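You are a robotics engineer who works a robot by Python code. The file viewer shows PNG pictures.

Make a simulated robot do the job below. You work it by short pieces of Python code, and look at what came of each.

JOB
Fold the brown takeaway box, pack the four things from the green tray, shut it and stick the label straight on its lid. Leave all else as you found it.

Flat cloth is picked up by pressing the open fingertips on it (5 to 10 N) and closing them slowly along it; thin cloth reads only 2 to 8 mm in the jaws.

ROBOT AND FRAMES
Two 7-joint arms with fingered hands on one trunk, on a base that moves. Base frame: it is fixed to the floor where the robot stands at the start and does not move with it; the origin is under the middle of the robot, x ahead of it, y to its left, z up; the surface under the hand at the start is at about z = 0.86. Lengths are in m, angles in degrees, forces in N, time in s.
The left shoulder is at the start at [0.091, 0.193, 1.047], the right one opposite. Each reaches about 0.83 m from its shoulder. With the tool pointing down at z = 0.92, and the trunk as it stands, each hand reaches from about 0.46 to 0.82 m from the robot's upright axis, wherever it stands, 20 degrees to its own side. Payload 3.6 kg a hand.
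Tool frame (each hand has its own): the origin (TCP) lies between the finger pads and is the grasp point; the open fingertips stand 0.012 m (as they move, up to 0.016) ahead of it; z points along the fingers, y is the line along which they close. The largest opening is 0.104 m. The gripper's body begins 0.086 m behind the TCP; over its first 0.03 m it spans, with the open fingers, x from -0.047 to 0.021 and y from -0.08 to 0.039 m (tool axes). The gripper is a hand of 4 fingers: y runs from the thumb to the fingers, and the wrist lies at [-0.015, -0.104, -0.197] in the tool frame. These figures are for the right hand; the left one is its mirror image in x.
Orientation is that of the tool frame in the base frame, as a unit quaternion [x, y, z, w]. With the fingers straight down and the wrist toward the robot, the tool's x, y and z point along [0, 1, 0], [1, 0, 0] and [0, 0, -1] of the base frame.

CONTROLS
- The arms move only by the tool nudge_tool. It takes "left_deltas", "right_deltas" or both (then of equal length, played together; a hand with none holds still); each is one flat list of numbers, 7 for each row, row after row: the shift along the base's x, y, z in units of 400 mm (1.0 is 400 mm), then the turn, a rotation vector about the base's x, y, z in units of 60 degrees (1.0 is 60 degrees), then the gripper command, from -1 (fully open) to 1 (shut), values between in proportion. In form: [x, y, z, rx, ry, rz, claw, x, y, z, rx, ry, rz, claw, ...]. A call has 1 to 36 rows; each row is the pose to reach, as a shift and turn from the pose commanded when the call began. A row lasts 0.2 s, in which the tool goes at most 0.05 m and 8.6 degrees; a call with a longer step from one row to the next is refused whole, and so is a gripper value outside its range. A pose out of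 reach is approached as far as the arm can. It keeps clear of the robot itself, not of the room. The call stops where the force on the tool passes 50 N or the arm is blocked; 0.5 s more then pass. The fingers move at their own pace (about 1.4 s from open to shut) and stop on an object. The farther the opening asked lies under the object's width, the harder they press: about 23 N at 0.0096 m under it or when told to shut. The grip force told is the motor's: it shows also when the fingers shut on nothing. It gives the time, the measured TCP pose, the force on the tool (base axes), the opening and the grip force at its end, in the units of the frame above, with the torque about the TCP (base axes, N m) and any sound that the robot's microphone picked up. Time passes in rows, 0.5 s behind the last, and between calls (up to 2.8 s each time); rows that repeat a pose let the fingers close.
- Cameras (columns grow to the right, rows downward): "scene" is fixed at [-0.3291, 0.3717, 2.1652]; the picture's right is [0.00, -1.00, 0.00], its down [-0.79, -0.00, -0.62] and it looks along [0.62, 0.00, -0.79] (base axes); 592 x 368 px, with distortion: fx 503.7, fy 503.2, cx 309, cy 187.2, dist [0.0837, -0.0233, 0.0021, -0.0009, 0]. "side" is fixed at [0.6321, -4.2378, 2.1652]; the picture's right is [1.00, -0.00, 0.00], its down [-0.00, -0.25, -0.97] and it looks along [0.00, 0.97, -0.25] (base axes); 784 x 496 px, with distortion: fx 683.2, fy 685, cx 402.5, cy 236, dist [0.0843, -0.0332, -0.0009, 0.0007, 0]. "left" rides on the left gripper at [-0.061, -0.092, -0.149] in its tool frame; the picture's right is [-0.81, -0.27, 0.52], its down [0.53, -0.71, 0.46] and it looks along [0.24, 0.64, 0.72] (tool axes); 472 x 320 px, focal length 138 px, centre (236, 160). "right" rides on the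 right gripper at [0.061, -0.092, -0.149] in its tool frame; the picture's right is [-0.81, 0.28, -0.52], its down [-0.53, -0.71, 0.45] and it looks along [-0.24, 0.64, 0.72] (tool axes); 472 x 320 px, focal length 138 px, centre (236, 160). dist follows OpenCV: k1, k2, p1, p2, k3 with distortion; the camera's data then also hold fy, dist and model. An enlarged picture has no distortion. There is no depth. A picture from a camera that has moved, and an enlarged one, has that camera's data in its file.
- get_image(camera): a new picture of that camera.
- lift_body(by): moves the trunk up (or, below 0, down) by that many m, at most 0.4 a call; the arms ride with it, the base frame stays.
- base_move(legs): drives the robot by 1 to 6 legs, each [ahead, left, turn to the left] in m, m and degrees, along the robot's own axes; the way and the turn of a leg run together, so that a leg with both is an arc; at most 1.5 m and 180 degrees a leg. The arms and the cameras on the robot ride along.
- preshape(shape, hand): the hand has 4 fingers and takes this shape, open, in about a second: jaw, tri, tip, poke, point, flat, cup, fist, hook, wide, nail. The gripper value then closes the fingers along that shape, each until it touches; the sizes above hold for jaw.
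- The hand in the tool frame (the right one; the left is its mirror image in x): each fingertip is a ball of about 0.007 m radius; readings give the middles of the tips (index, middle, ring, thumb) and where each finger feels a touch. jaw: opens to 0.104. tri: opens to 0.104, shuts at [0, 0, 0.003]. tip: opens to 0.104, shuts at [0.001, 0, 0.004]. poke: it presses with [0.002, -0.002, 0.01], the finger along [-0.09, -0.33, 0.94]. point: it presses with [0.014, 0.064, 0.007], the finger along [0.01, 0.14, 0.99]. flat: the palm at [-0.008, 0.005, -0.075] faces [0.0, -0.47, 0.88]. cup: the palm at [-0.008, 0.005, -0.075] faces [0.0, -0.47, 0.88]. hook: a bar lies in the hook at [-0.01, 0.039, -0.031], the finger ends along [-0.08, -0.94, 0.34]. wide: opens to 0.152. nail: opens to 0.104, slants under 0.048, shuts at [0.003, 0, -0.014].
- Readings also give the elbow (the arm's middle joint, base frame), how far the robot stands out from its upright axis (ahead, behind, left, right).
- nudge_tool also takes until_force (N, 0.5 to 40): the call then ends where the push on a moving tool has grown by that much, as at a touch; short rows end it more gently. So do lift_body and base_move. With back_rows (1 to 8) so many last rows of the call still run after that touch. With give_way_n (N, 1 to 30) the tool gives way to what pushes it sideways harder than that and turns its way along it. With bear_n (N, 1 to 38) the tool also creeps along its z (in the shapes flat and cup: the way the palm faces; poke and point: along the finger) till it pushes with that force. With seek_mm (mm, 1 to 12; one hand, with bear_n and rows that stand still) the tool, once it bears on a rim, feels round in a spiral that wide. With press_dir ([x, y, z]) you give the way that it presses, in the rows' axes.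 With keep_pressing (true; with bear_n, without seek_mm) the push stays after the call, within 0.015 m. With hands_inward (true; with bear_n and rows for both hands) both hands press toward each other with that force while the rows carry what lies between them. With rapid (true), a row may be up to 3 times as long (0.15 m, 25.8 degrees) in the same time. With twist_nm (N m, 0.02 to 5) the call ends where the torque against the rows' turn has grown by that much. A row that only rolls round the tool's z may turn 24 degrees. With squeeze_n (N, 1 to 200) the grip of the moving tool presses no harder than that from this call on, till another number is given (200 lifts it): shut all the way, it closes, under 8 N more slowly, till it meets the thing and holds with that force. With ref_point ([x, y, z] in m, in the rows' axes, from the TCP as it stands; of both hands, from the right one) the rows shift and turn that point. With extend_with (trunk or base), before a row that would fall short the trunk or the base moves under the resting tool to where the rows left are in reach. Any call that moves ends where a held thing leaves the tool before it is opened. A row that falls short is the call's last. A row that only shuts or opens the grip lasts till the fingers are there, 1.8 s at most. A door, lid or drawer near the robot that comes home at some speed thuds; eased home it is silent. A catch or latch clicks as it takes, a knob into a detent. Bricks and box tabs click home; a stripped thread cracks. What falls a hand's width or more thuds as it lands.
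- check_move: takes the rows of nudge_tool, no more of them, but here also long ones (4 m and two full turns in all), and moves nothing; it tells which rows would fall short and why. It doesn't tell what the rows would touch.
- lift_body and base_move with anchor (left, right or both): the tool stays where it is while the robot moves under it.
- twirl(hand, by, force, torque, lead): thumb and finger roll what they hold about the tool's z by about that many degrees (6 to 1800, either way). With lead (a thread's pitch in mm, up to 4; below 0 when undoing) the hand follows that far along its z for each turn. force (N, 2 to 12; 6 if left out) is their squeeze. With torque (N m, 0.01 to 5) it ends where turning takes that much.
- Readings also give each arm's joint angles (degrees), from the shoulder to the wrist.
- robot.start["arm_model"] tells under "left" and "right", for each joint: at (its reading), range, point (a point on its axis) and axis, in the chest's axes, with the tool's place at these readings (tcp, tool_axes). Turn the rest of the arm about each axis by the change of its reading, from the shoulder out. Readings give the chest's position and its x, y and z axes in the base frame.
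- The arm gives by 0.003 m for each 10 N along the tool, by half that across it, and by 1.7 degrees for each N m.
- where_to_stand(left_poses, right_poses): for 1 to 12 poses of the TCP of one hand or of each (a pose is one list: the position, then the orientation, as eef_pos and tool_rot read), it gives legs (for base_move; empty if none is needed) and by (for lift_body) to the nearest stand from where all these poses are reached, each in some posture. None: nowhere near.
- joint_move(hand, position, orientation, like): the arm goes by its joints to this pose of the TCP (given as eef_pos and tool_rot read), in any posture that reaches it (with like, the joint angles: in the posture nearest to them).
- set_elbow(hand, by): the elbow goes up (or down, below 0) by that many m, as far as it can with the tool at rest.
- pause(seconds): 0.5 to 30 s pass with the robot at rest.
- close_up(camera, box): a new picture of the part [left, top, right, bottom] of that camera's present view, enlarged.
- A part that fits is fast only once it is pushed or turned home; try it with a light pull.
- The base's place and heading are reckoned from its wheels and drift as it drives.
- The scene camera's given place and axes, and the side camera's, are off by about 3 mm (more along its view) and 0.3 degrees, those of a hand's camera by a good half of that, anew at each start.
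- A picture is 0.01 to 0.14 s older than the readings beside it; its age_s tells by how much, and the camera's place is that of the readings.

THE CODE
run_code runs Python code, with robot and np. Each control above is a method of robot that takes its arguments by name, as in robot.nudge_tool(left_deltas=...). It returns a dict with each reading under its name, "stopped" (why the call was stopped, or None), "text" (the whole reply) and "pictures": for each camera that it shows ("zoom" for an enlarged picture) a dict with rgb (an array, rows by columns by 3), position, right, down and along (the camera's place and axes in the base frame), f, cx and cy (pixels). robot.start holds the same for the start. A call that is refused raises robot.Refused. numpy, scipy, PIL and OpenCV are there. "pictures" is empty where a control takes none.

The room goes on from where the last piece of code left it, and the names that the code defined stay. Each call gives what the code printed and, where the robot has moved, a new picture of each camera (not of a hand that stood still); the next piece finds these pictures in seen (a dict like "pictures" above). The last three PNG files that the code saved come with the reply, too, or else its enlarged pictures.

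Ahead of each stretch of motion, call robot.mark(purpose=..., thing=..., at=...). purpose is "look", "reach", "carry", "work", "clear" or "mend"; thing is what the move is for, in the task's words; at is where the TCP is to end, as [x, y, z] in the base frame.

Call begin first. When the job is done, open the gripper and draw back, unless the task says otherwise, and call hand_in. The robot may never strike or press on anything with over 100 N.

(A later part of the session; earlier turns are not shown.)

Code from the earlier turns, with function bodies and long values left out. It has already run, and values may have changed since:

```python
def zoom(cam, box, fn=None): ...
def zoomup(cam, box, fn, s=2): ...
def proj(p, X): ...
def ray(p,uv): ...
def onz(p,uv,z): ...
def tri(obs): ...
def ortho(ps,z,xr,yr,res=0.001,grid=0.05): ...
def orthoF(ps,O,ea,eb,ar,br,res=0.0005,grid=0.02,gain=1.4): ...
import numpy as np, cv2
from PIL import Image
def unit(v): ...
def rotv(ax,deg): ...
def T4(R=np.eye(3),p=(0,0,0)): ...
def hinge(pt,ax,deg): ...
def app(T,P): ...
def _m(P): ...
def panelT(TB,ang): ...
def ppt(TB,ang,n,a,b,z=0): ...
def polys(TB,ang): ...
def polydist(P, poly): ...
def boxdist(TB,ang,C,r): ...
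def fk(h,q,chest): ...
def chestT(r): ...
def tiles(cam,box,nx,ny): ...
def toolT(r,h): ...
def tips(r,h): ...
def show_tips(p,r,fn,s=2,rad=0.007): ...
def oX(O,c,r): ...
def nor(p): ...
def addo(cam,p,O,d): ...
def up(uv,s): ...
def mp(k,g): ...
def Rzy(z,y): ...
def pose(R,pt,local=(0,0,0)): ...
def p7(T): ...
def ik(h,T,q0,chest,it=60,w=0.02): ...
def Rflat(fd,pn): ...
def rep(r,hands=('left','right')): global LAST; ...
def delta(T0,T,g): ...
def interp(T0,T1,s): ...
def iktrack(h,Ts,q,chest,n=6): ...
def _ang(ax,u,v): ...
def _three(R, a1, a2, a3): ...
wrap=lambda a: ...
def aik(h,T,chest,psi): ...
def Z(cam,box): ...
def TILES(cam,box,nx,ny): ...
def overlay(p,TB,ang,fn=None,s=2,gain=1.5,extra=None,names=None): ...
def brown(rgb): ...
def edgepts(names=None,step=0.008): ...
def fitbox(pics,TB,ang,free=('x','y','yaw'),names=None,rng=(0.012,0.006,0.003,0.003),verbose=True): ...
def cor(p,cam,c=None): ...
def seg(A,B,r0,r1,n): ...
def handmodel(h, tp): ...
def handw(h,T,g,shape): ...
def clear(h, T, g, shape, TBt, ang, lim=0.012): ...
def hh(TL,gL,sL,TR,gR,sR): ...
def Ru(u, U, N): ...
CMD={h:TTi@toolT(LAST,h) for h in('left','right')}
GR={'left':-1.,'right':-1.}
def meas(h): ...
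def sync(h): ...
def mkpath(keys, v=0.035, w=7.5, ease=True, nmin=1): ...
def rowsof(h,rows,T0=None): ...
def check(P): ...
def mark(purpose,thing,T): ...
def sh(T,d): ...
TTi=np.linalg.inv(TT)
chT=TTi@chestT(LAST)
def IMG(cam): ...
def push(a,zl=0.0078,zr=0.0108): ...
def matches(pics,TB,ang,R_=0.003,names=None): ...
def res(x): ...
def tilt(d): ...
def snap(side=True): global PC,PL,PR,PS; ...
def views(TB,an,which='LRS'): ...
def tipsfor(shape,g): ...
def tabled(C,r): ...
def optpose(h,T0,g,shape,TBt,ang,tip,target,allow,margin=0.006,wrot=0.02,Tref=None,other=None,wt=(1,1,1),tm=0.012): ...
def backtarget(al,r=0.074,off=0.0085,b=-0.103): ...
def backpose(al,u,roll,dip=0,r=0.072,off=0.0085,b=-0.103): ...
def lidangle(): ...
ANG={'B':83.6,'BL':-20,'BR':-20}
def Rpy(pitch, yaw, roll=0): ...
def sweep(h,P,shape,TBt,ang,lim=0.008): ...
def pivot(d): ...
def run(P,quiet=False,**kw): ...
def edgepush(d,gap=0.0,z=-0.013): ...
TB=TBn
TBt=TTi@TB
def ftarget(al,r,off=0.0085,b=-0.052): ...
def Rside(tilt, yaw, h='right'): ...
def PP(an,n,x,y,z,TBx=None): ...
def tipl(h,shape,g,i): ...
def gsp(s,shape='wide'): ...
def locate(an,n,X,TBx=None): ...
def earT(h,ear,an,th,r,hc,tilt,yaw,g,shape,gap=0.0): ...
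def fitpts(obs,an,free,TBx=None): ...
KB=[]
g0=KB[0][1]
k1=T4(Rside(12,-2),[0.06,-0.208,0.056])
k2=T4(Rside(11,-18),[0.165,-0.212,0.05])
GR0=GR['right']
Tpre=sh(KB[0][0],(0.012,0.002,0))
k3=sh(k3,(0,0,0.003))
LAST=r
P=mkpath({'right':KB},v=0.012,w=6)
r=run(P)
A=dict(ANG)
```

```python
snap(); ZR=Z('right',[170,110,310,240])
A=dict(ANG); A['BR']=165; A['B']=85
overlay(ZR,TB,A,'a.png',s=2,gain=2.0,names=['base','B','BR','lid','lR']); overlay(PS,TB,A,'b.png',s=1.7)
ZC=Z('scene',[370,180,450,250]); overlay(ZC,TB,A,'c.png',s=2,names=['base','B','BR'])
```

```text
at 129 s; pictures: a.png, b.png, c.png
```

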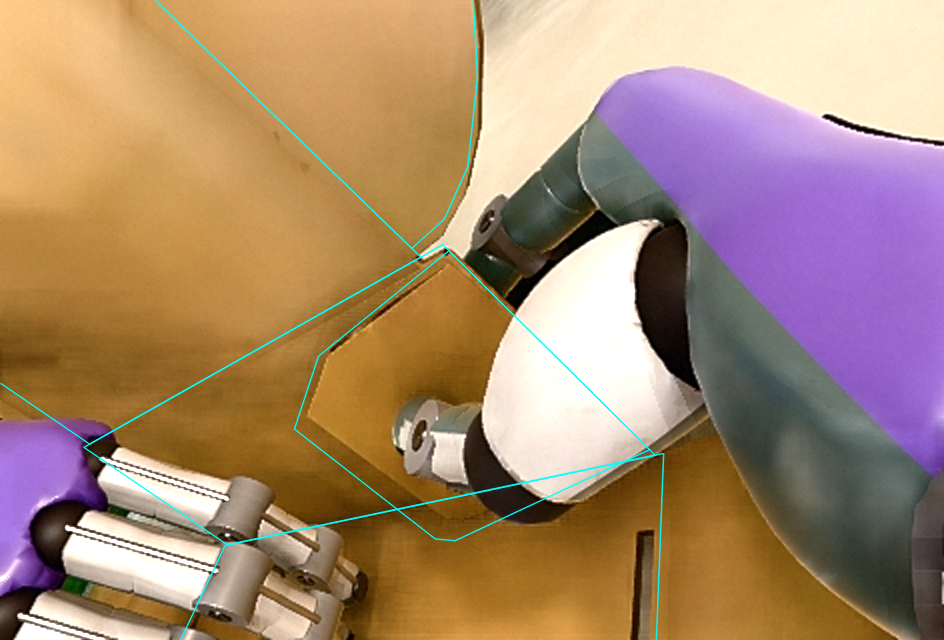

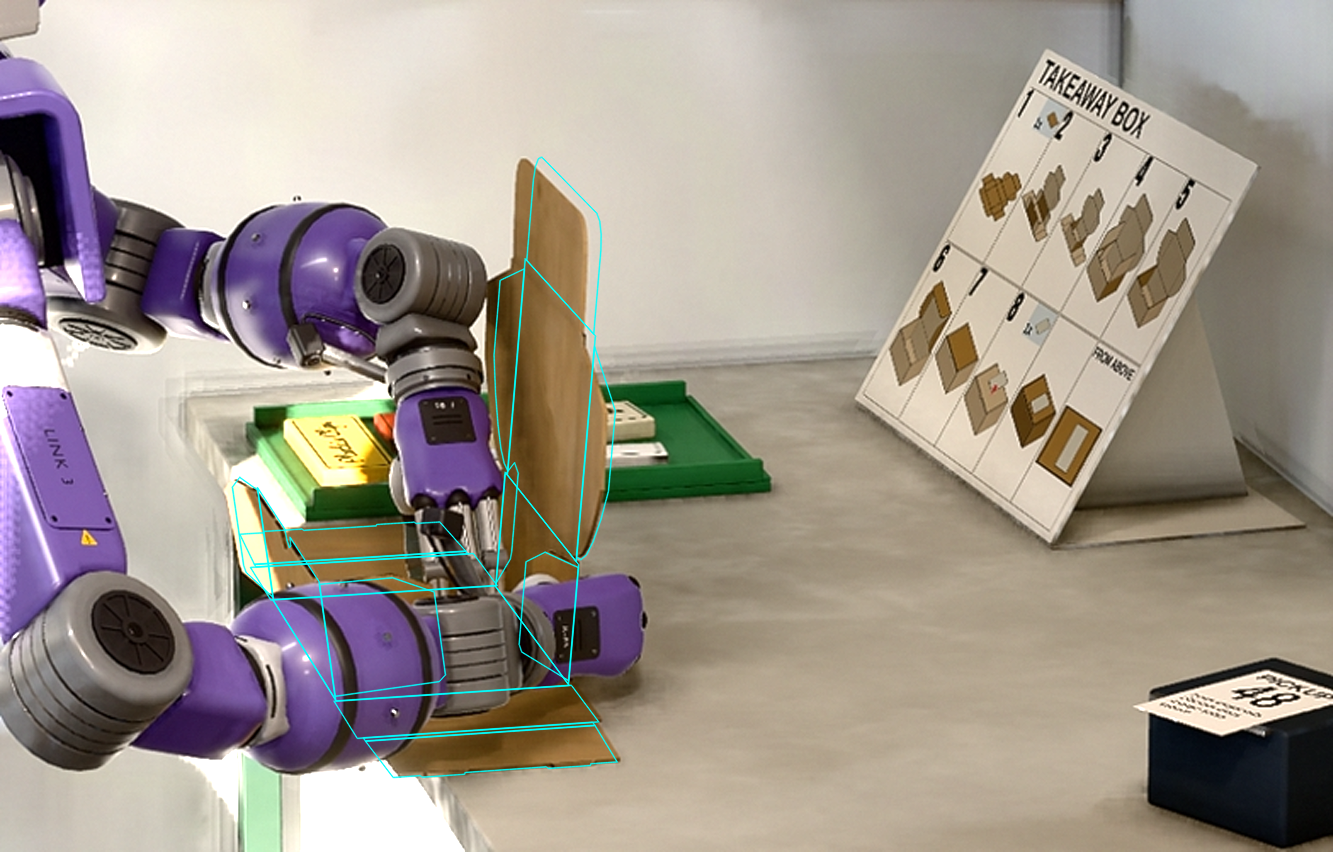

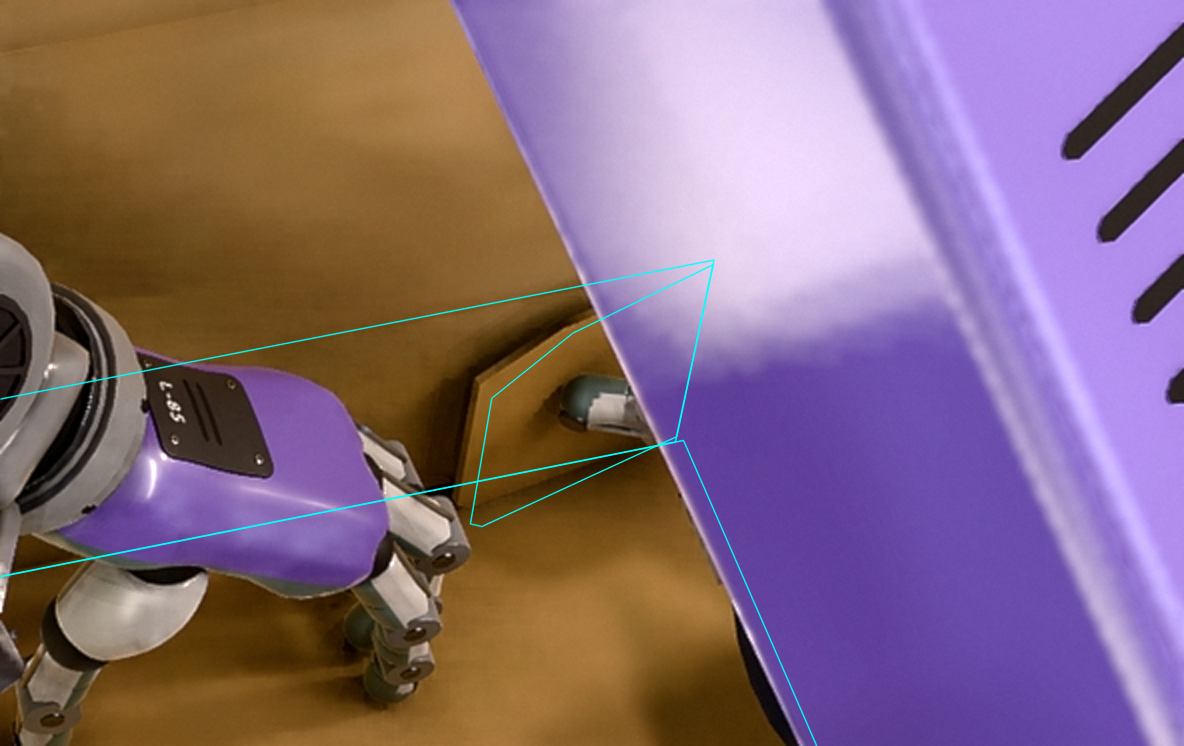

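```python
g=gsp(70,'jaw')
Tout=T4(Rside(13,6),[0.092,-0.172,0.060])
P=mkpath({'right':[(KB[6][0],gsp(56,'jaw')),(KB[5][0],g),(sh(KB[4][0],(-0.003,0,0)),g),(Tout,g)]},v=0.016,w=6)
A=dict(ANG); A['BR']=88
mark('clear','right back ear of the box',Tout)
r=run(P); snap(); ZR=Z('right',[160,120,300,240])
overlay(ZR,TB,A,'a.png',s=2,gain=2.0,names=['base','B','BR','FR','F']); overlay(PR,TB,A,'b.png',s=2.5); overlay(PS,TB,A,'c.png',s=1.7)
```

```text
t 130.8 stopped: None
right T-pos [  93.2 -172.2   59.2] F [-0.2 -0.3  0.3] w 0.0556 gf 0.1 q [13.8, 54.1, -11.9, 109.7, 130.2, -24.0, -4.2] elb [-301. -445.  151.]
  | left_touch: [[-0.0091, 0.0522, 0.0105], [0.0084, 0.0479, 0.0112], -, [-0.0044, -0.0566, 0.01]]
  | right joints allow a turn about the tool's z of: [20.0, -160.0]
  err right [ 1.2 -0.2 -0.8] [-0.3  0.   0.2]
at 131 s; pictures: scene, right, side, a.png, b.png, c.png
```

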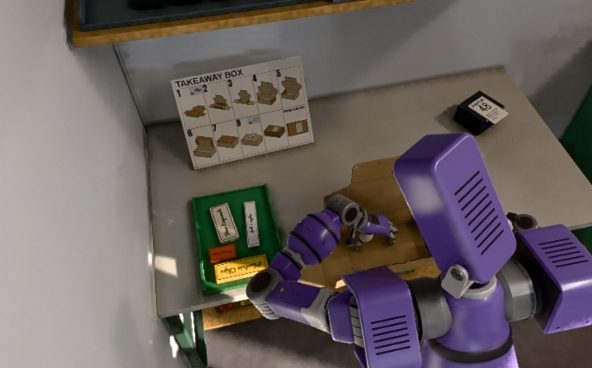

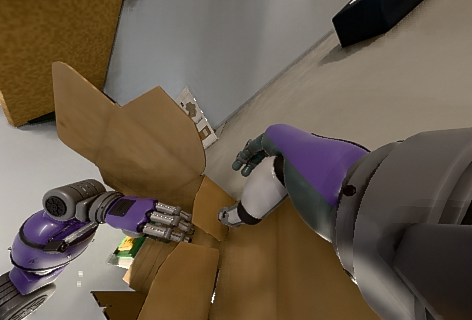

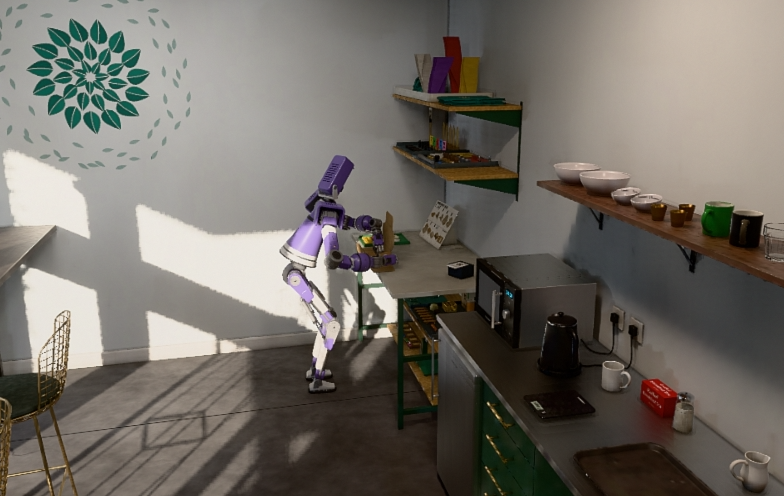

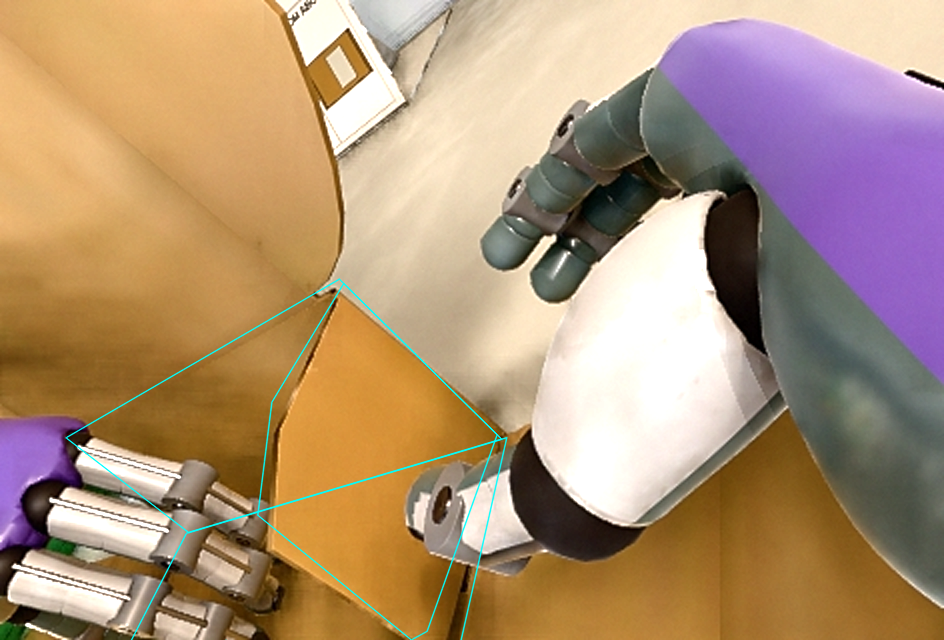

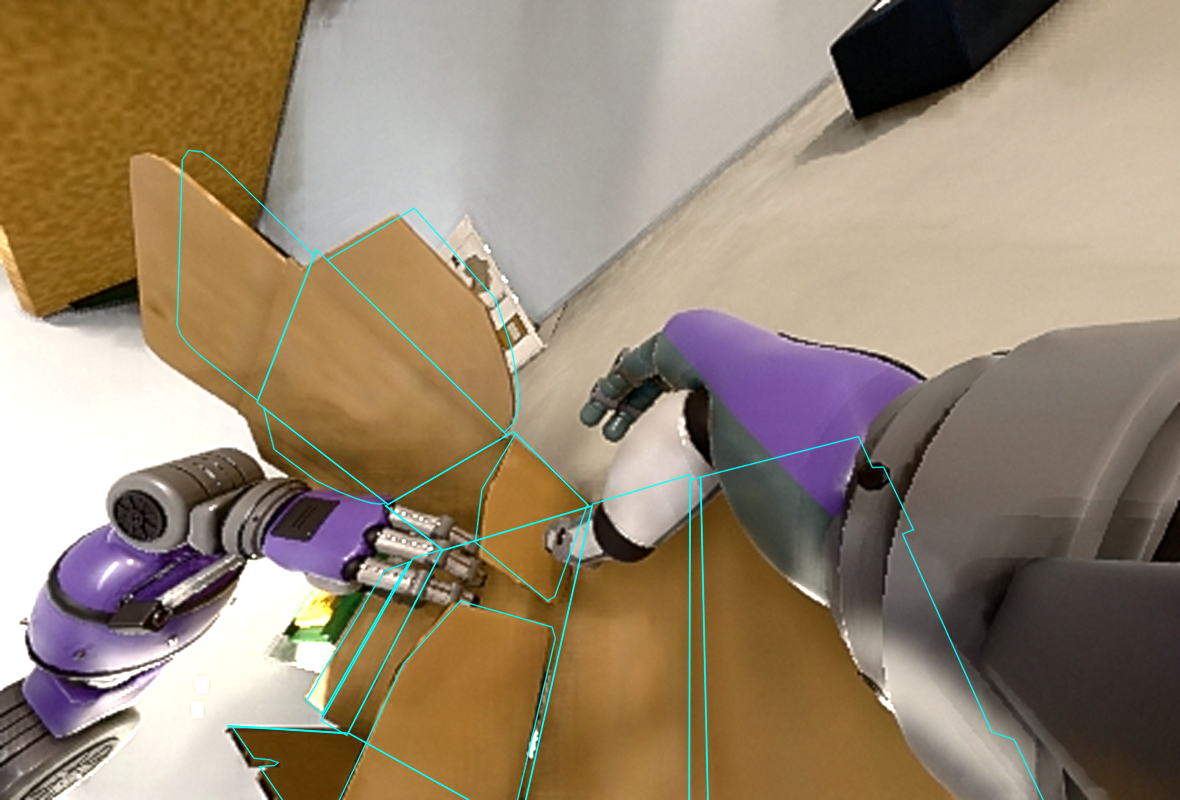

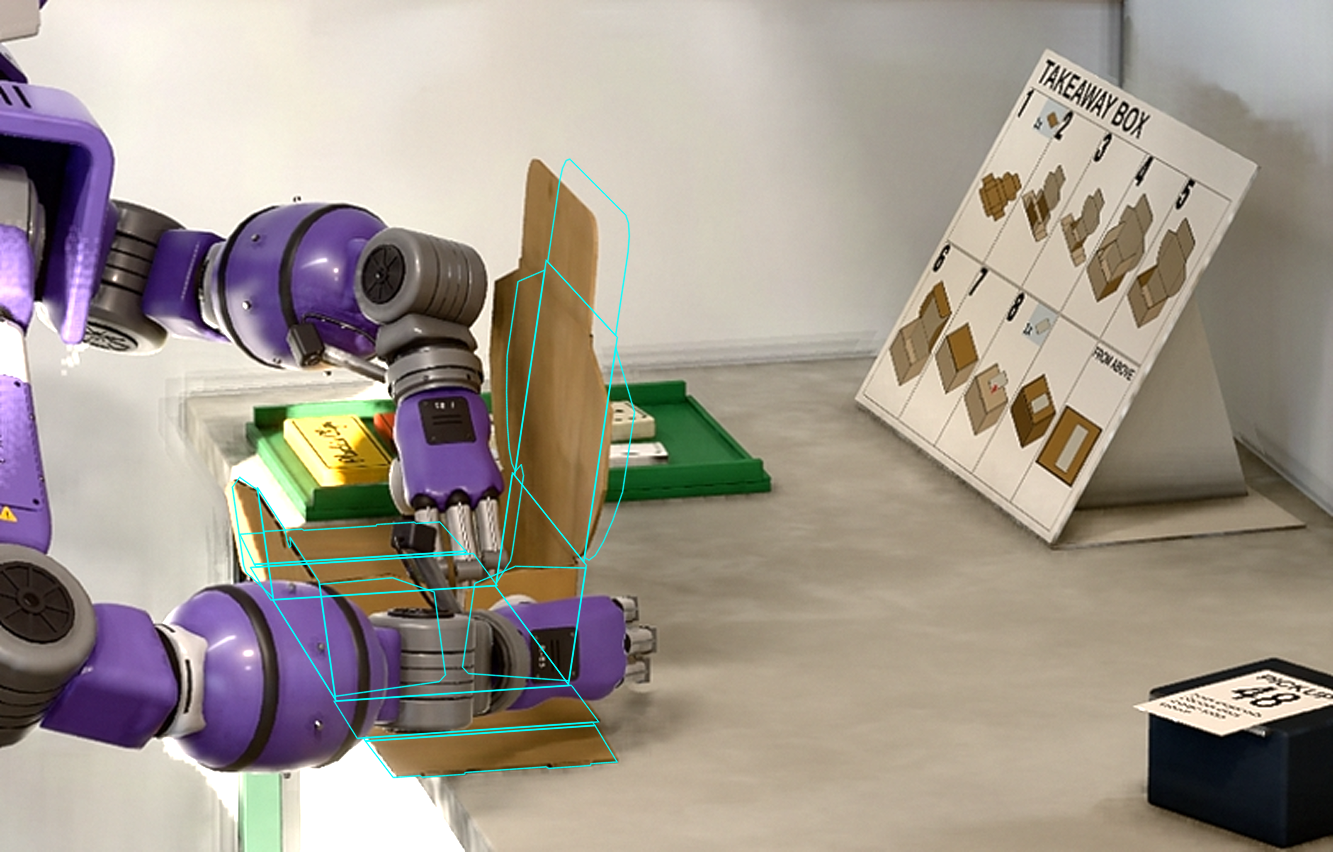

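```python
snap(); ZR=Z('right',[130,150,290,290])
A=dict(ANG); A['BR']=85; A['B']=85.5
_,A=fitbox([PS,PR],TB,A,free=('B','lid'),names=['lid','lF','lR','lL'],rng=(0.008,0.004,0.003))
overlay(ZR,TB,A,'a.png',s=2,gain=2.0,names=['base','B','BR','FR','F']); overlay(PR,TB,A,'b.png',s=2.5)
Image.fromarray(np.clip(cv2.resize(ZR['rgb'],None,fx=2,fy=2,interpolation=cv2.INTER_CUBIC)*2.0,0,255).astype(np.uint8)).save('c.png')
```

```text
n 177 med 1.16 {'B': np.float64(-0.68), 'lid': np.float64(0.98)} {np.str_('lL'): 49, np.str_('lR'): 44, np.str_('lF'): 51, np.str_('lid'): 33}
at 131 s; pictures: a.png, b.png, c.png
```

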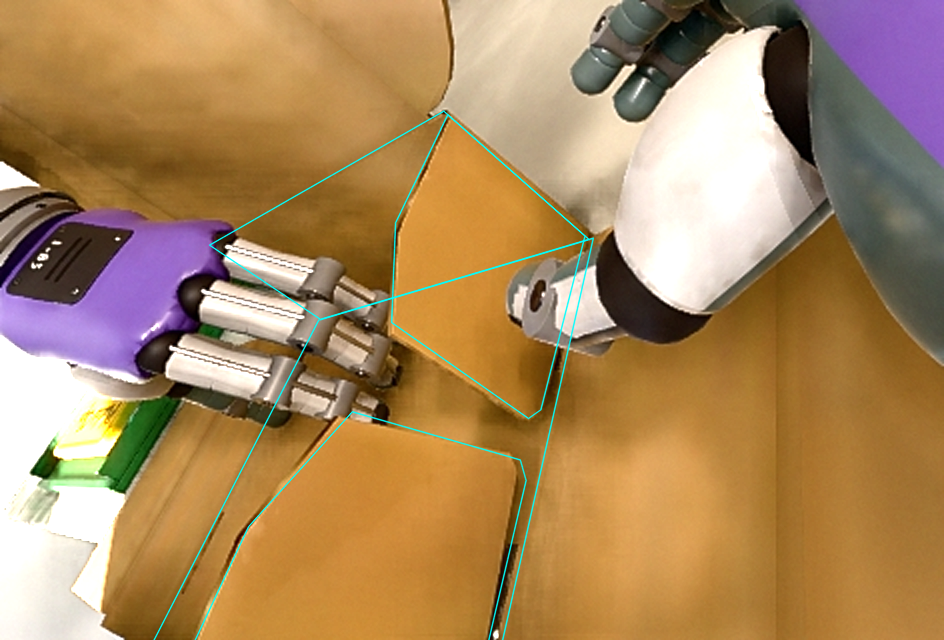

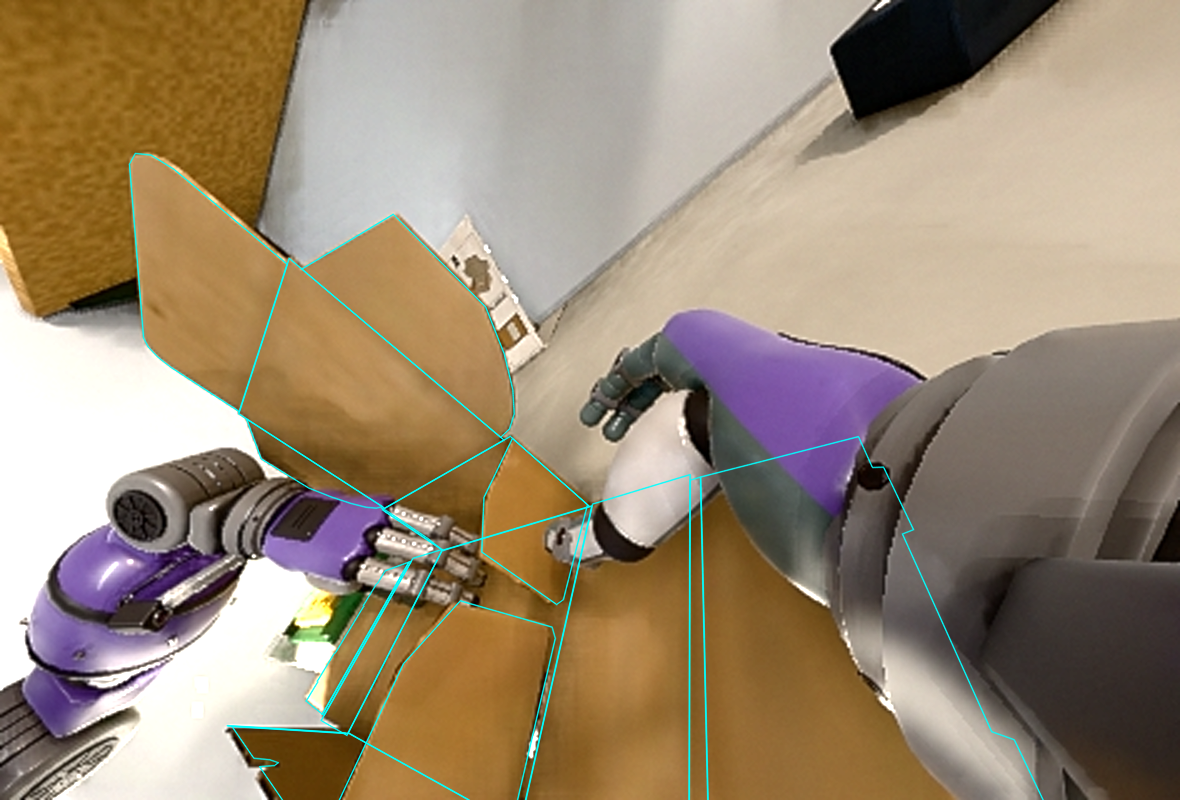

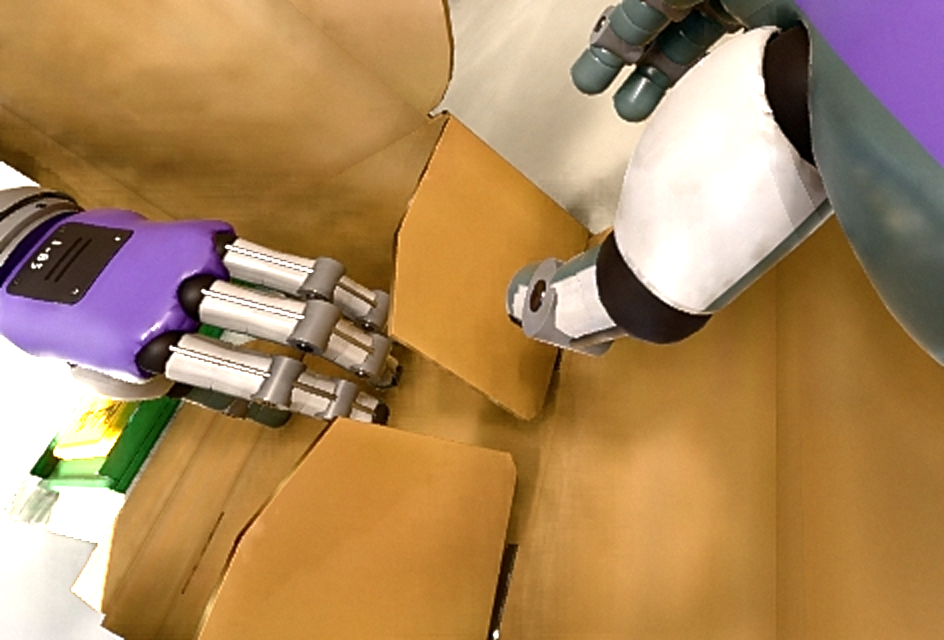

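```python
ANG.update({'B':84.8,'lid':1,'BR':85.5,'FR':84})
def mirror(R): return np.diag([1,-1,1.])@R@np.diag([-1,1,1.])
def sideang(an,h,th,ph):
    S='R' if h=='right' else 'L'; a=dict(an); a['o'+S]=th; a['s'+S]=min(ph,88) ; a['i'+S]=max(0,ph-88)
    if th>70: a['F'+S]=max(a.get('F'+S,0),84+(th-70)*0.3); a['B'+S]=max(a.get('B'+S,0),84+(th-70)*0.3)
    return a
def sideT(h,an,th,ph,ac,rr,pitch,yaw,roll,sp,off=8.5):
    S='R' if h=='right' else 'L'; s=-1 if h=='right' else 1; a=sideang(an,h,th,ph); g=gsp(sp,'jaw')
    R=Rpy(pitch,yaw,roll); R=R if h=='right' else mirror(R)
    T=pose(R,PP(a,'i'+S,ac,s*(209.5+rr),-off),tipl(h,'jaw',g,0))
    L=locate(a,'i'+S,app(T,np.array([tipl(h,'jaw',g,j) for j in range(3)])))
    return sh(T,-panelT(TBt,a)['i'+S][:3,2]*((L[:,2].max()+off)/1e3)),g,a
def armclear(h,q):
    _,pts,_=fk(h,q,chT); E,W=pts[3],pts[5]; u=unit(E-W)
    C=np.array([W+u*0.075,W+u*0.12,W+u*0.165,W+u*0.22,E]); rad=np.array([.05,.064,.056,.045,.06])
    return C,rad
SK=[(0,0,-56,60,-2,36,62,50),(12,0,-56,60,3,42,54,50),(28,0,-54,59,10,50,42,52),(48,0,-50,58,18,61,27,56),(70,0,-47,57,27,73,13,62),(90,0,-45,56,36,83,4,68),
    (91,30,-45,54,47,88,0,76),(91,60,-45,52,59,90,0,84),(90,90,-45,50,71,90,0,80),(90,120,-45,48,80,90,0,72),(90,150,-45,46,86,90,0,52),(90,180,-45,44,90,90,0,24)]
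KS=[]
for k in SK:
    T,g,a=sideT('right',ANG,*k); KS.append((T,g,a))
q=np.array(LAST['right_joint angles'])
tr=iktrack('right',[interp(CMD['right'],KS[0][0],0.5)]+[k[0] for k in KS],q,chT)[1:]
for k,(T,g,a),(qq,e,pts) in zip(SK,KS,tr):
    tp=app(T,tipsfor('jaw',g)); C,rad=armclear('right',qq)
    print(k[:2],(T[:3,3]*1e3).round(),'th/oR',locate(a,'oR',tp[3]).round(),clear('right',T,g,'jaw',TBt,a,0.008),'| hh',hh(CMD['left'],GR['left'],'jaw',T,g,'jaw'))
    print('        ',qq.round(),round(e*1e3,1),(pts[3]*1e3).round(),(pts[5]*1e3).round(),'arm-table',(tabled(C,rad).min()*1e3).round())
```

```text
(0, 0) [ -32. -252.  -25.] th/oR [ -81. -236.  -37.] iR:mid-6 iR:tip0-2 TABLE:tip2+2 | hh 230(mid,tht)
         [ -8. -10.  30.  95. 146. -59. -72.] 0.0 [-433. -152.   66.] [-240. -297.  -94.] arm-table 240.0
(12, 0) [ -33. -255.    5.] th/oR [ -83. -238.  -37.] iR:mid-5 iR:tip0-2 TABLE:tip2-1 | hh 233(mid,tht)
         [-10.  -5.  31. 101. 143. -59. -71.] 0.1 [-444. -182.   69.] [-232. -333.  -59.] arm-table 237.0
(28, 0) [ -30. -249.   41.] th/oR [ -83. -238.  -39.] iR:mid-4 iR:tip0-1 | hh 231(mid,tht)
         [-10.   4.  31. 108. 138. -61. -71.] 0.0 [-447. -227.   73.] [-210. -372.  -11.] arm-table 222.0
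(48, 0) [ -23. -229.   81.] th/oR [ -76. -234.  -46.] iR:mid+0 iR:tip0+1 | hh 213(prox,tip0)
         [ -7.  15.  30. 112. 134. -67. -71.] 0.0 [-423. -288.   74.] [-159. -403.   47.] arm-table 184.0
(70, 0) [ -14. -192.  111.] th/oR [ -63. -224.  -51.] iR:tip0+0 iR:mid+4 iR:tip1+7 | hh 180(prox,tip1)
         [  2.  27.  24. 115. 129. -73. -70.] 0.0 [-369. -344.   78.] [ -87. -403.  107.] arm-table 139.0
(90, 0) [  -4. -149.  123.] th/oR [ -49. -211.  -50.] iR:tip0+1 iR:tip1+3 | hh 139(prox,tip1)
         [ 15.  35.  12. 116. 124. -76. -68.] 0.0 [-304. -376.   85.] [ -23. -370.  154.] arm-table 116.0
(91, 30) [   1. -122.  119.] th/oR [ -41. -208.  -33.] iR:tip1+0 iR:tip0+1 iR:tip2+5 | hh 105(prox,tip1)
         [ 25.  39.   2. 118. 116. -77. -63.] 0.0 [-259. -392.   99.] [   9. -333.  192.] arm-table 120.0
(91, 60) [   2. -105.  103.] th/oR [ -38. -197.  -25.] iR:tip1+0 iR:tip0+1 iR:tip2+4 | hh 75(prox,tip2)
         [ 33.  42.  -7. 122. 106. -77. -55.] 0.0 [-230. -402.  113.] [  17. -296.  219.] arm-table 130.0
(90, 90) [  2. -97.  86.] th/oR [ -38. -187.  -19.] iR:tip1+0 iR:tip0+1 iR:tip2+4 | hh 57(prox,tip2)
         [ 39.  44. -15. 125.  95. -78. -46.] 0.0 [-205. -405.  123.] [  17. -260.  238.] arm-table 141.0
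(90, 120) [  2. -98.  68.] th/oR [ -38. -175.  -18.] iR:tip0+1 iR:tip1+1 iR:tip2+4 | hh 50(prox,mid)
         [ 44.  44. -22. 127.  87. -82. -40.] 0.0 [-188. -403.  128.] [  17. -235.  244.] arm-table 143.0
(90, 150) [   2. -103.   53.] th/oR [ -39. -165.  -15.] iR:tip0+1 iR:tip1+1 iR:tip2+2 oR:thm+7 oR:tht+7 | hh 52(prox,mid)
         [ 46.  43. -26. 127.  81. -84. -38.] 0.1 [-180. -400.  129.] [  17. -221.  242.] arm-table 142.0
(90, 180) [   2. -111.   44.] th/oR [ -39. -159.   -9.] iR:tip0+1 iR:tip1+1 iR:tip2+1 oR:tht+1 FR:tht+3 oR:thm+3 FR:thm+5 FR:tip0+5 FR:tip1+5 FR:tip2+5 iR:tht+7 oR:tip0+7 oR:tip1+8 oR:tip2+8 | hh 61(prox,prox)
         [ 47.  44. -28. 127.  79. -86. -36.] 0.0 [-176. -400.  132.] [  17. -215.  241.] arm-table 142.0
at 131 s; pictures: none, as the robot has not moved
```

```python
SK[0]=(0,0,-60,60,-10,30,68,44); SK[1]=(12,0,-60,60,-4,36,58,44); SK[2]=(28,0,-57,59,5,47,44,48); SK[3]=(48,0,-51,58,16,60,28,55)
SK[7]=(90,60,-45,52,59,90,0,82); SK[8]=(89.5,90,-45,50,71,90,0,76); SK[9]=(89.5,120,-45,48,80,90,0,68); SK[10]=(89.5,150,-45,46,86,90,0,48)
KS=[sideT('right',ANG,*k) for k in SK]
for k,(T,g,a) in zip(SK,KS):
    tp=app(T,tipsfor('jaw',g))
    print(k[:2],(T[:3,3]*1e3).round(),'idx',(tp[0]*1e3).round(),'th/oR',locate(a,'oR',tp[3]).round(),clear('right',T,g,'jaw',TBt,a,0.008))
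g0=KS[0][1]; Tpre=sh(KS[0][0],(0,0,-0.009))
k1=T4(Rpy(9,62,84),[0.0,-0.222,0.052]); k2=T4(Rpy(-2,40,74),[-0.062,-0.25,0.022]); k3=sh(Tpre,(-0.032,-0.003,0.004))
P=mkpath({'right':[(k1,0.2),(k2,g0),(k3,g0),(Tpre,g0)]},v=[0.035,0.03,0.02,0.016],w=7)
sweep('right',P,'jaw',TBt,ANG,0.010); check(P)
for (qq,e,pts) in iktrack('right',[p[0] for p in P['right']],q,chT,n=2):
    C,rad=armclear('right',qq); print(qq.round(),round(e*1e3,1),(pts[3]*1e3).round(),(pts[5]*1e3).round(),'arm-table',(tabled(C,rad).min()*1e3).round())
```

```text
(0, 0) [ -32. -250.  -22.] idx [ -20. -264.   -8.] th/oR [ -77. -235.  -30.] iR:mid-3 iR:tip0-1 TABLE:tip2+6
(12, 0) [ -33. -253.    7.] idx [ -20. -262.   24.] th/oR [ -80. -236.  -30.] iR:mid-3 iR:tip0-1 TABLE:tip2+4
(28, 0) [ -31. -247.   43.] idx [ -17. -249.   63.] th/oR [ -81. -236.  -35.] iR:mid-2 iR:tip0+0
(48, 0) [ -24. -228.   81.] idx [ -11. -219.  105.] th/oR [ -76. -233.  -44.] iR:mid+0 iR:tip0+1
(70, 0) [ -14. -192.  111.] idx [  -6. -173.  136.] th/oR [ -63. -224.  -51.] iR:tip0+0 iR:mid+4 iR:tip1+7
(90, 0) [  -4. -149.  123.] idx [  -4. -123.  146.] th/oR [ -49. -211.  -50.] iR:tip0+1 iR:tip1+3
(91, 30) [   1. -122.  119.] idx [ -4. -89. 140.] th/oR [ -41. -208.  -33.] iR:tip1+0 iR:tip0+1 iR:tip2+5
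(90, 60) [   2. -106.  105.] idx [ -4. -68. 121.] th/oR [ -38. -199.  -24.] iR:tip1+0 iR:tip0+1 iR:tip2+4
(89.5, 90) [  2. -96.  87.] idx [ -4. -58.  93.] th/oR [ -38. -189.  -16.] iR:tip0+1 iR:tip1+1 iR:tip2+4 oR:tht+8
(89.5, 120) [  2. -97.  69.] idx [ -4. -62.  68.] th/oR [ -39. -177.  -14.] iR:tip0+1 iR:tip1+1 iR:tip2+4 oR:tht+6 oR:thm+7
(89.5, 150) [   2. -102.   53.] idx [ -4. -78.  48.] th/oR [ -39. -165.  -11.] iR:tip1+0 iR:tip0+1 iR:tip2+2 oR:tht+3 oR:thm+4 FR:tht+5 sR:thm+6 FR:thm+7
(90, 180) [   2. -111.   44.] idx [ -4. -99.  40.] th/oR [ -39. -159.   -9.] iR:tip0+1 iR:tip1+1 iR:tip2+1 oR:tht+1 FR:tht+3 oR:thm+3 FR:thm+5 FR:tip0+5 FR:tip1+5 FR:tip2+5 iR:tht+7 oR:tip0+7 oR:tip1+8 oR:tip2+8
  row 5 iR:mid+7 iR:tip2+7
  row 6 iR:tip2+0 iR:mid+2
  row 7 iR:tip2+2 iR:mid+5 iR:tip1+9
  row 8 iR:tip1+6 iR:mid+10
  row 11 iR:mid+8 iR:tip0+8
  row 12 iR:mid+6 TABLE:tip1+7 iR:tip0+8
13 rows: ["right hand would fall short: row 9, 10, 11, 12, 13 (row 9: the arm would meet the robot's body; short by 0.008 m and 3.0 degrees; another posture of the arm reaches the last pose; with extend_with the robot looks for a place from which the rows are in reach)"]
[  5.  53.  -5. 114. 132. -21.  -7.] 0.0 [-329. -440.  151.] [ -59. -357.   87.] arm-table 116.0
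[ -9.  46.   5. 119. 132. -19. -13.] 0.1 [-384. -420.  147.] [-110. -358.   80.] arm-table 155.0
[-17.  36.  13. 122. 133. -21. -19.] 0.0 [-433. -383.  137.] [-153. -355.   69.] arm-table 192.0
[-21.  25.  17. 123. 133. -25. -26.] 0.0 [-469. -333.  127.] [-189. -348.   55.] arm-table 222.0
[-23.  14.  21. 122. 135. -31. -34.] 0.0 [-492. -276.  118.] [-222. -339.   36.] arm-table 247.0
[-23.   4.  24. 119. 138. -38. -42.] 0.0 [-501. -223.  113.] [-249. -327.   14.] arm-table 267.0
[-22.  -4.  27. 116. 142. -44. -49.] 0.0 [-497. -181.  108.] [-268. -313.  -10.] arm-table 278.0
[-19. -10.  28. 111. 145. -49. -56.] 0.0 [-484. -151.  100.] [-274. -298.  -35.] arm-table 279.0
[-14. -14.  31. 102. 149. -57. -64.] 0.0 [-459. -128.   87.] [-273. -280.  -75.] arm-table 272.0
[ -9. -16.  33.  93. 152. -64. -70.] 0.0 [-437. -119.   75.] [-270. -268. -109.] arm-table 264.0
[ -8. -16.  33.  91. 152. -64. -71.] 0.1 [-431. -120.   72.] [-266. -266. -115.] arm-table 260.0
[ -6. -16.  32.  91. 151. -63. -72.] 0.1 [-421. -121.   66.] [-249. -265. -117.] arm-table 245.0
[ -4. -16.  32.  90. 151. -62. -72.] 0.0 [-414. -122.   63.] [-238. -263. -117.] arm-table 236.0
at 131 s; pictures: scene, side
```

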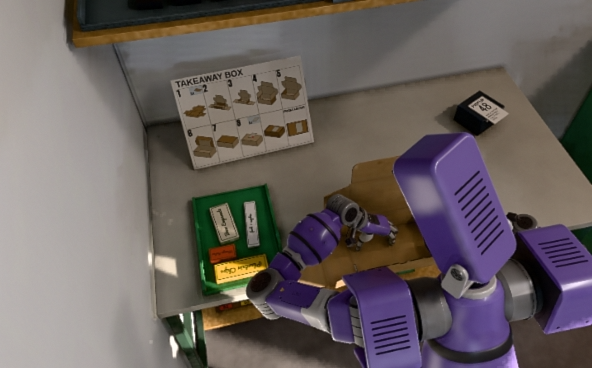

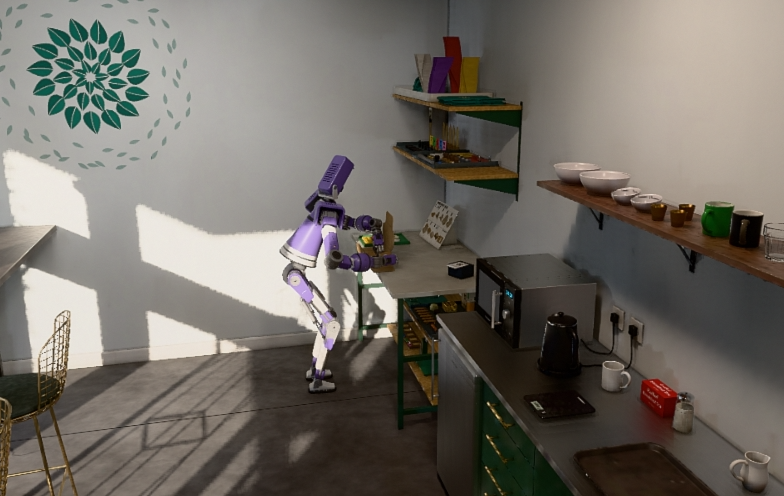

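```python
SK[0]=(0,0,-61,60,-3,68,86,60); SK[1]=(12,0,-61,60,2,69,82,60); SK[2]=(28,0,-58,59,10,71,68,60); SK[3]=(48,0,-52,58,20,75,47,62); SK[4]=(70,0,-47,57,29,80,25,65); SK[5]=(90,0,-45,56,38,85,9,70); SK[6]=(91,30,-45,54,48,88,2,76)
KS=[sideT('right',ANG,*k) for k in SK]
for k,(T,g,a) in zip(SK,KS):
    tp=app(T,tipsfor('jaw',g))
    print(k[:2],(T[:3,3]*1e3).round(),'idx',(tp[0]*1e3).round(),'th/oR',locate(a,'oR',tp[3]).round(),clear('right',T,g,'jaw',TBt,a,0.008))
g0=KS[0][1]; Tpre=sh(KS[0][0],(0,0,-0.009))
k1=T4(Rpy(10,78,89),[0.02,-0.245,0.056]); k2=T4(Rpy(3,71,87),[-0.05,-0.305,0.03]); k3=sh(Tpre,(-0.014,-0.04,0.004))
P=mkpath({'right':[(k1,g0),(k2,g0),(k3,g0),(Tpre,g0)]},v=[0.035,0.03,0.02,0.016],w=7)
sweep('right',P,'jaw',TBt,ANG,0.010); check(P)
PW=[(k[0],k[1]) for k in KS]
for (qq,e,pts) in iktrack('right',[p[0] for p in P['right'][::2]]+[p[0] for p in PW],q,chT,n=2):
    C,rad=armclear('right',qq); print(qq.round(),round(e*1e3,1),(pts[3]*1e3).round(),(pts[5]*1e3).round(),'arm-table',(tabled(C,rad).min()*1e3).round())
check({'right':P['right'][1::2]+PW})
```

```text
(0, 0) [ -51. -259.  -16.] idx [ -21. -264.   -8.] th/oR [-117. -248.  -19.] iR:mid-2 iR:tip0+0 TABLE:mid+7
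(12, 0) [ -51. -259.   14.] idx [ -21. -262.   24.] th/oR [-116. -248.  -19.] iR:mid-1 iR:tip0+0 TABLE:mid+7
(28, 0) [ -45. -250.   48.] idx [ -18. -249.   63.] th/oR [-111. -246.  -27.] iR:mid+0 iR:tip0+1
(48, 0) [ -34. -230.   83.] idx [ -12. -219.  105.] th/oR [ -96. -239.  -42.] iR:tip0+1 iR:mid+2
(70, 0) [ -18. -193.  111.] idx [  -6. -173.  136.] th/oR [ -74. -226.  -52.] iR:tip0+0 iR:mid+5 iR:tip1+8
(90, 0) [  -6. -150.  123.] idx [  -4. -123.  146.] th/oR [ -54. -211.  -52.] iR:tip0+1 iR:tip1+3 iR:mid+8
(91, 30) [  -0. -122.  120.] idx [ -4. -89. 140.] th/oR [ -43. -209.  -34.] iR:tip0+1 iR:tip1+1 iR:tip2+5
(90, 60) [   2. -106.  105.] idx [ -4. -68. 121.] th/oR [ -38. -199.  -24.] iR:tip1+0 iR:tip0+1 iR:tip2+4
(89.5, 90) [  2. -96.  87.] idx [ -4. -58.  93.] th/oR [ -38. -189.  -16.] iR:tip0+1 iR:tip1+1 iR:tip2+4 oR:tht+8
(89.5, 120) [  2. -97.  69.] idx [ -4. -62.  68.] th/oR [ -39. -177.  -14.] iR:tip0+1 iR:tip1+1 iR:tip2+4 oR:tht+6 oR:thm+7
(89.5, 150) [   2. -102.   53.] idx [ -4. -78.  48.] th/oR [ -39. -165.  -11.] iR:tip1+0 iR:tip0+1 iR:tip2+2 oR:tht+3 oR:thm+4 FR:tht+5 sR:thm+6 FR:thm+7
(90, 180) [   2. -111.   44.] idx [ -4. -99.  40.] th/oR [ -39. -159.   -9.] iR:tip0+1 iR:tip1+1 iR:tip2+1 oR:tht+1 FR:tht+3 oR:thm+3 FR:thm+5 FR:tip0+5 FR:tip1+5 FR:tip2+5 iR:tht+7 oR:tip0+7 oR:tip1+8 oR:tip2+8
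  row 5 TABLE:mid+5
  row 6 TABLE:mid+8
  row 11 iR:tip0+8 iR:mid+9
  row 12 TABLE:mid+7 iR:mid+7 iR:tip0+9
13 rows: ['every row is in reach']
[  7.  53.  -6. 111. 132. -25.  -7.] 0.0 [-320. -442.  152.] [ -48. -367.   89.] arm-table 108.0
[-10.  47.  12. 113. 139. -33. -16.] 0.1 [-385. -426.  155.] [-107. -407.   78.] arm-table 154.0
[-19.  38.  23. 109. 144. -44. -23.] 0.1 [-436. -393.  150.] [-167. -442.   56.] arm-table 200.0
[-20.  30.  27. 102. 147. -54. -29.] 0.0 [-458. -360.  137.] [-213. -458.   18.] arm-table 231.0
[-15.  24.  23.  91. 149. -62. -35.] 0.0 [-449. -329.  109.] [-232. -445.  -43.] arm-table 238.0
[-14.  22.  22.  90. 148. -62. -37.] 0.0 [-447. -318.  101.] [-231. -429.  -56.] arm-table 237.0
[-13.  20.  19.  94. 147. -58. -38.] 0.0 [-447. -308.   96.] [-220. -402.  -57.] arm-table 229.0
[-14.  20.  19.  96. 147. -57. -37.] 0.1 [-451. -310.  100.] [-220. -402.  -49.] arm-table 230.0
[-18.  23.  22. 104. 145. -53. -37.] 0.0 [-463. -322.  116.] [-216. -408.   -9.] arm-table 231.0
[-18.  24.  25. 111. 142. -54. -44.] 0.0 [-461. -331.  118.] [-198. -413.   30.] arm-table 221.0
[-12.  28.  27. 115. 137. -59. -54.] 0.0 [-432. -351.  111.] [-153. -419.   74.] arm-table 190.0
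[ -1.  35.  22. 117. 132. -66. -62.] 0.0 [-375. -378.  103.] [ -87. -406.  119.] arm-table 148.0
[ 13.  41.  10. 118. 126. -71. -66.] 0.1 [-309. -400.  105.] [ -27. -370.  161.] arm-table 128.0
[ 24.  45.  -0. 120. 119. -71. -63.] 0.0 [-263. -413.  117.] [   4. -332.  196.] arm-table 131.0
[ 34.  47. -10. 122. 109. -72. -57.] 0.0 [-229. -420.  131.] [  17. -298.  220.] arm-table 138.0
[ 42.  48. -20. 126.  97. -73. -46.] 0.0 [-202. -421.  141.] [  17. -259.  240.] arm-table 148.0
[ 47.  48. -26. 127.  88. -77. -40.] 0.0 [-184. -416.  145.] [  17. -234.  245.] arm-table 150.0
[ 49.  47. -30. 127.  83. -80. -37.] 0.0 [-175. -413.  145.] [  17. -220.  242.] arm-table 147.0
[ 50.  47. -32. 127.  80. -82. -36.] 0.0 [-172. -413.  147.] [  17. -215.  241.] arm-table 147.0
18 rows: ['every row is in reach']
at 131 s; pictures: scene, side
```

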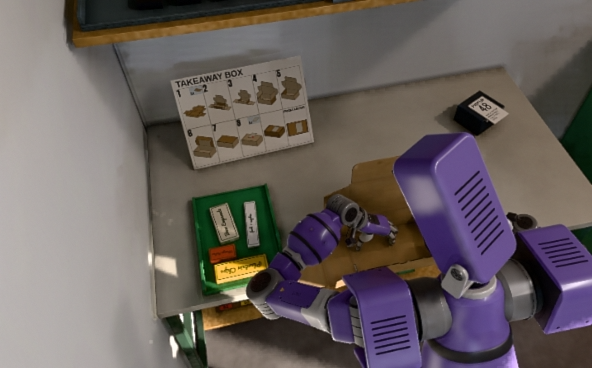

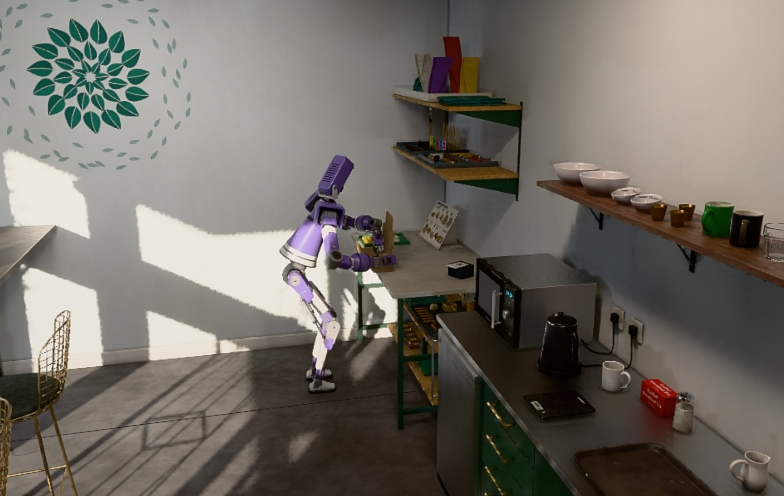

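```python
k1=T4(Rpy(10,78,89),[0.015,-0.245,0.060]); k2=T4(Rpy(3,71,87),[-0.062,-0.305,0.034]); k3=sh(Tpre,(-0.016,-0.04,0.004))
P=mkpath({'right':[(k1,g0),(k2,g0),(k3,g0),(Tpre,g0)]},v=[0.035,0.03,0.02,0.016],w=7)
sweep('right',P,'jaw',TBt,ANG,0.010)
mark('reach','right side wall of the box',Tpre)
r=run(P); snap(); views(TB,ANG,'RS'); print((app(TTi,tips(r,'right'))*1e3).round())
```

```text
row 11 iR:tip0+8 iR:mid+9
  row 12 TABLE:mid+7 iR:mid+7 iR:tip0+9
t 134.0 stopped: None
right T-pos [ -49.5 -260.5  -26. ] F [-0.5  0.4 -1. ] w 0.046 gf 0.0 q [-11.0, 16.2, 22.5, 93.1, 139.8, -60.7, -33.4] elb [-442. -295.   85.]
  | left_touch: [[-0.0098, 0.052, 0.0108], [0.0077, 0.0482, 0.0109], -, [-0.0041, -0.0569, 0.0095]]
  | right joints allow a turn about the tool's z of: [200.0, -80.0]
  err right [ 1.3 -1.6 -1.1] [-0.3 -0.   0.2]
[[ -21. -268.  -18.]
 [ -19. -268.  -35.]
 [ -19. -272.  -50.]
 [ -78. -246.  -29.]]
at 134 s; pictures: scene, right, side, a.png, b.png
```

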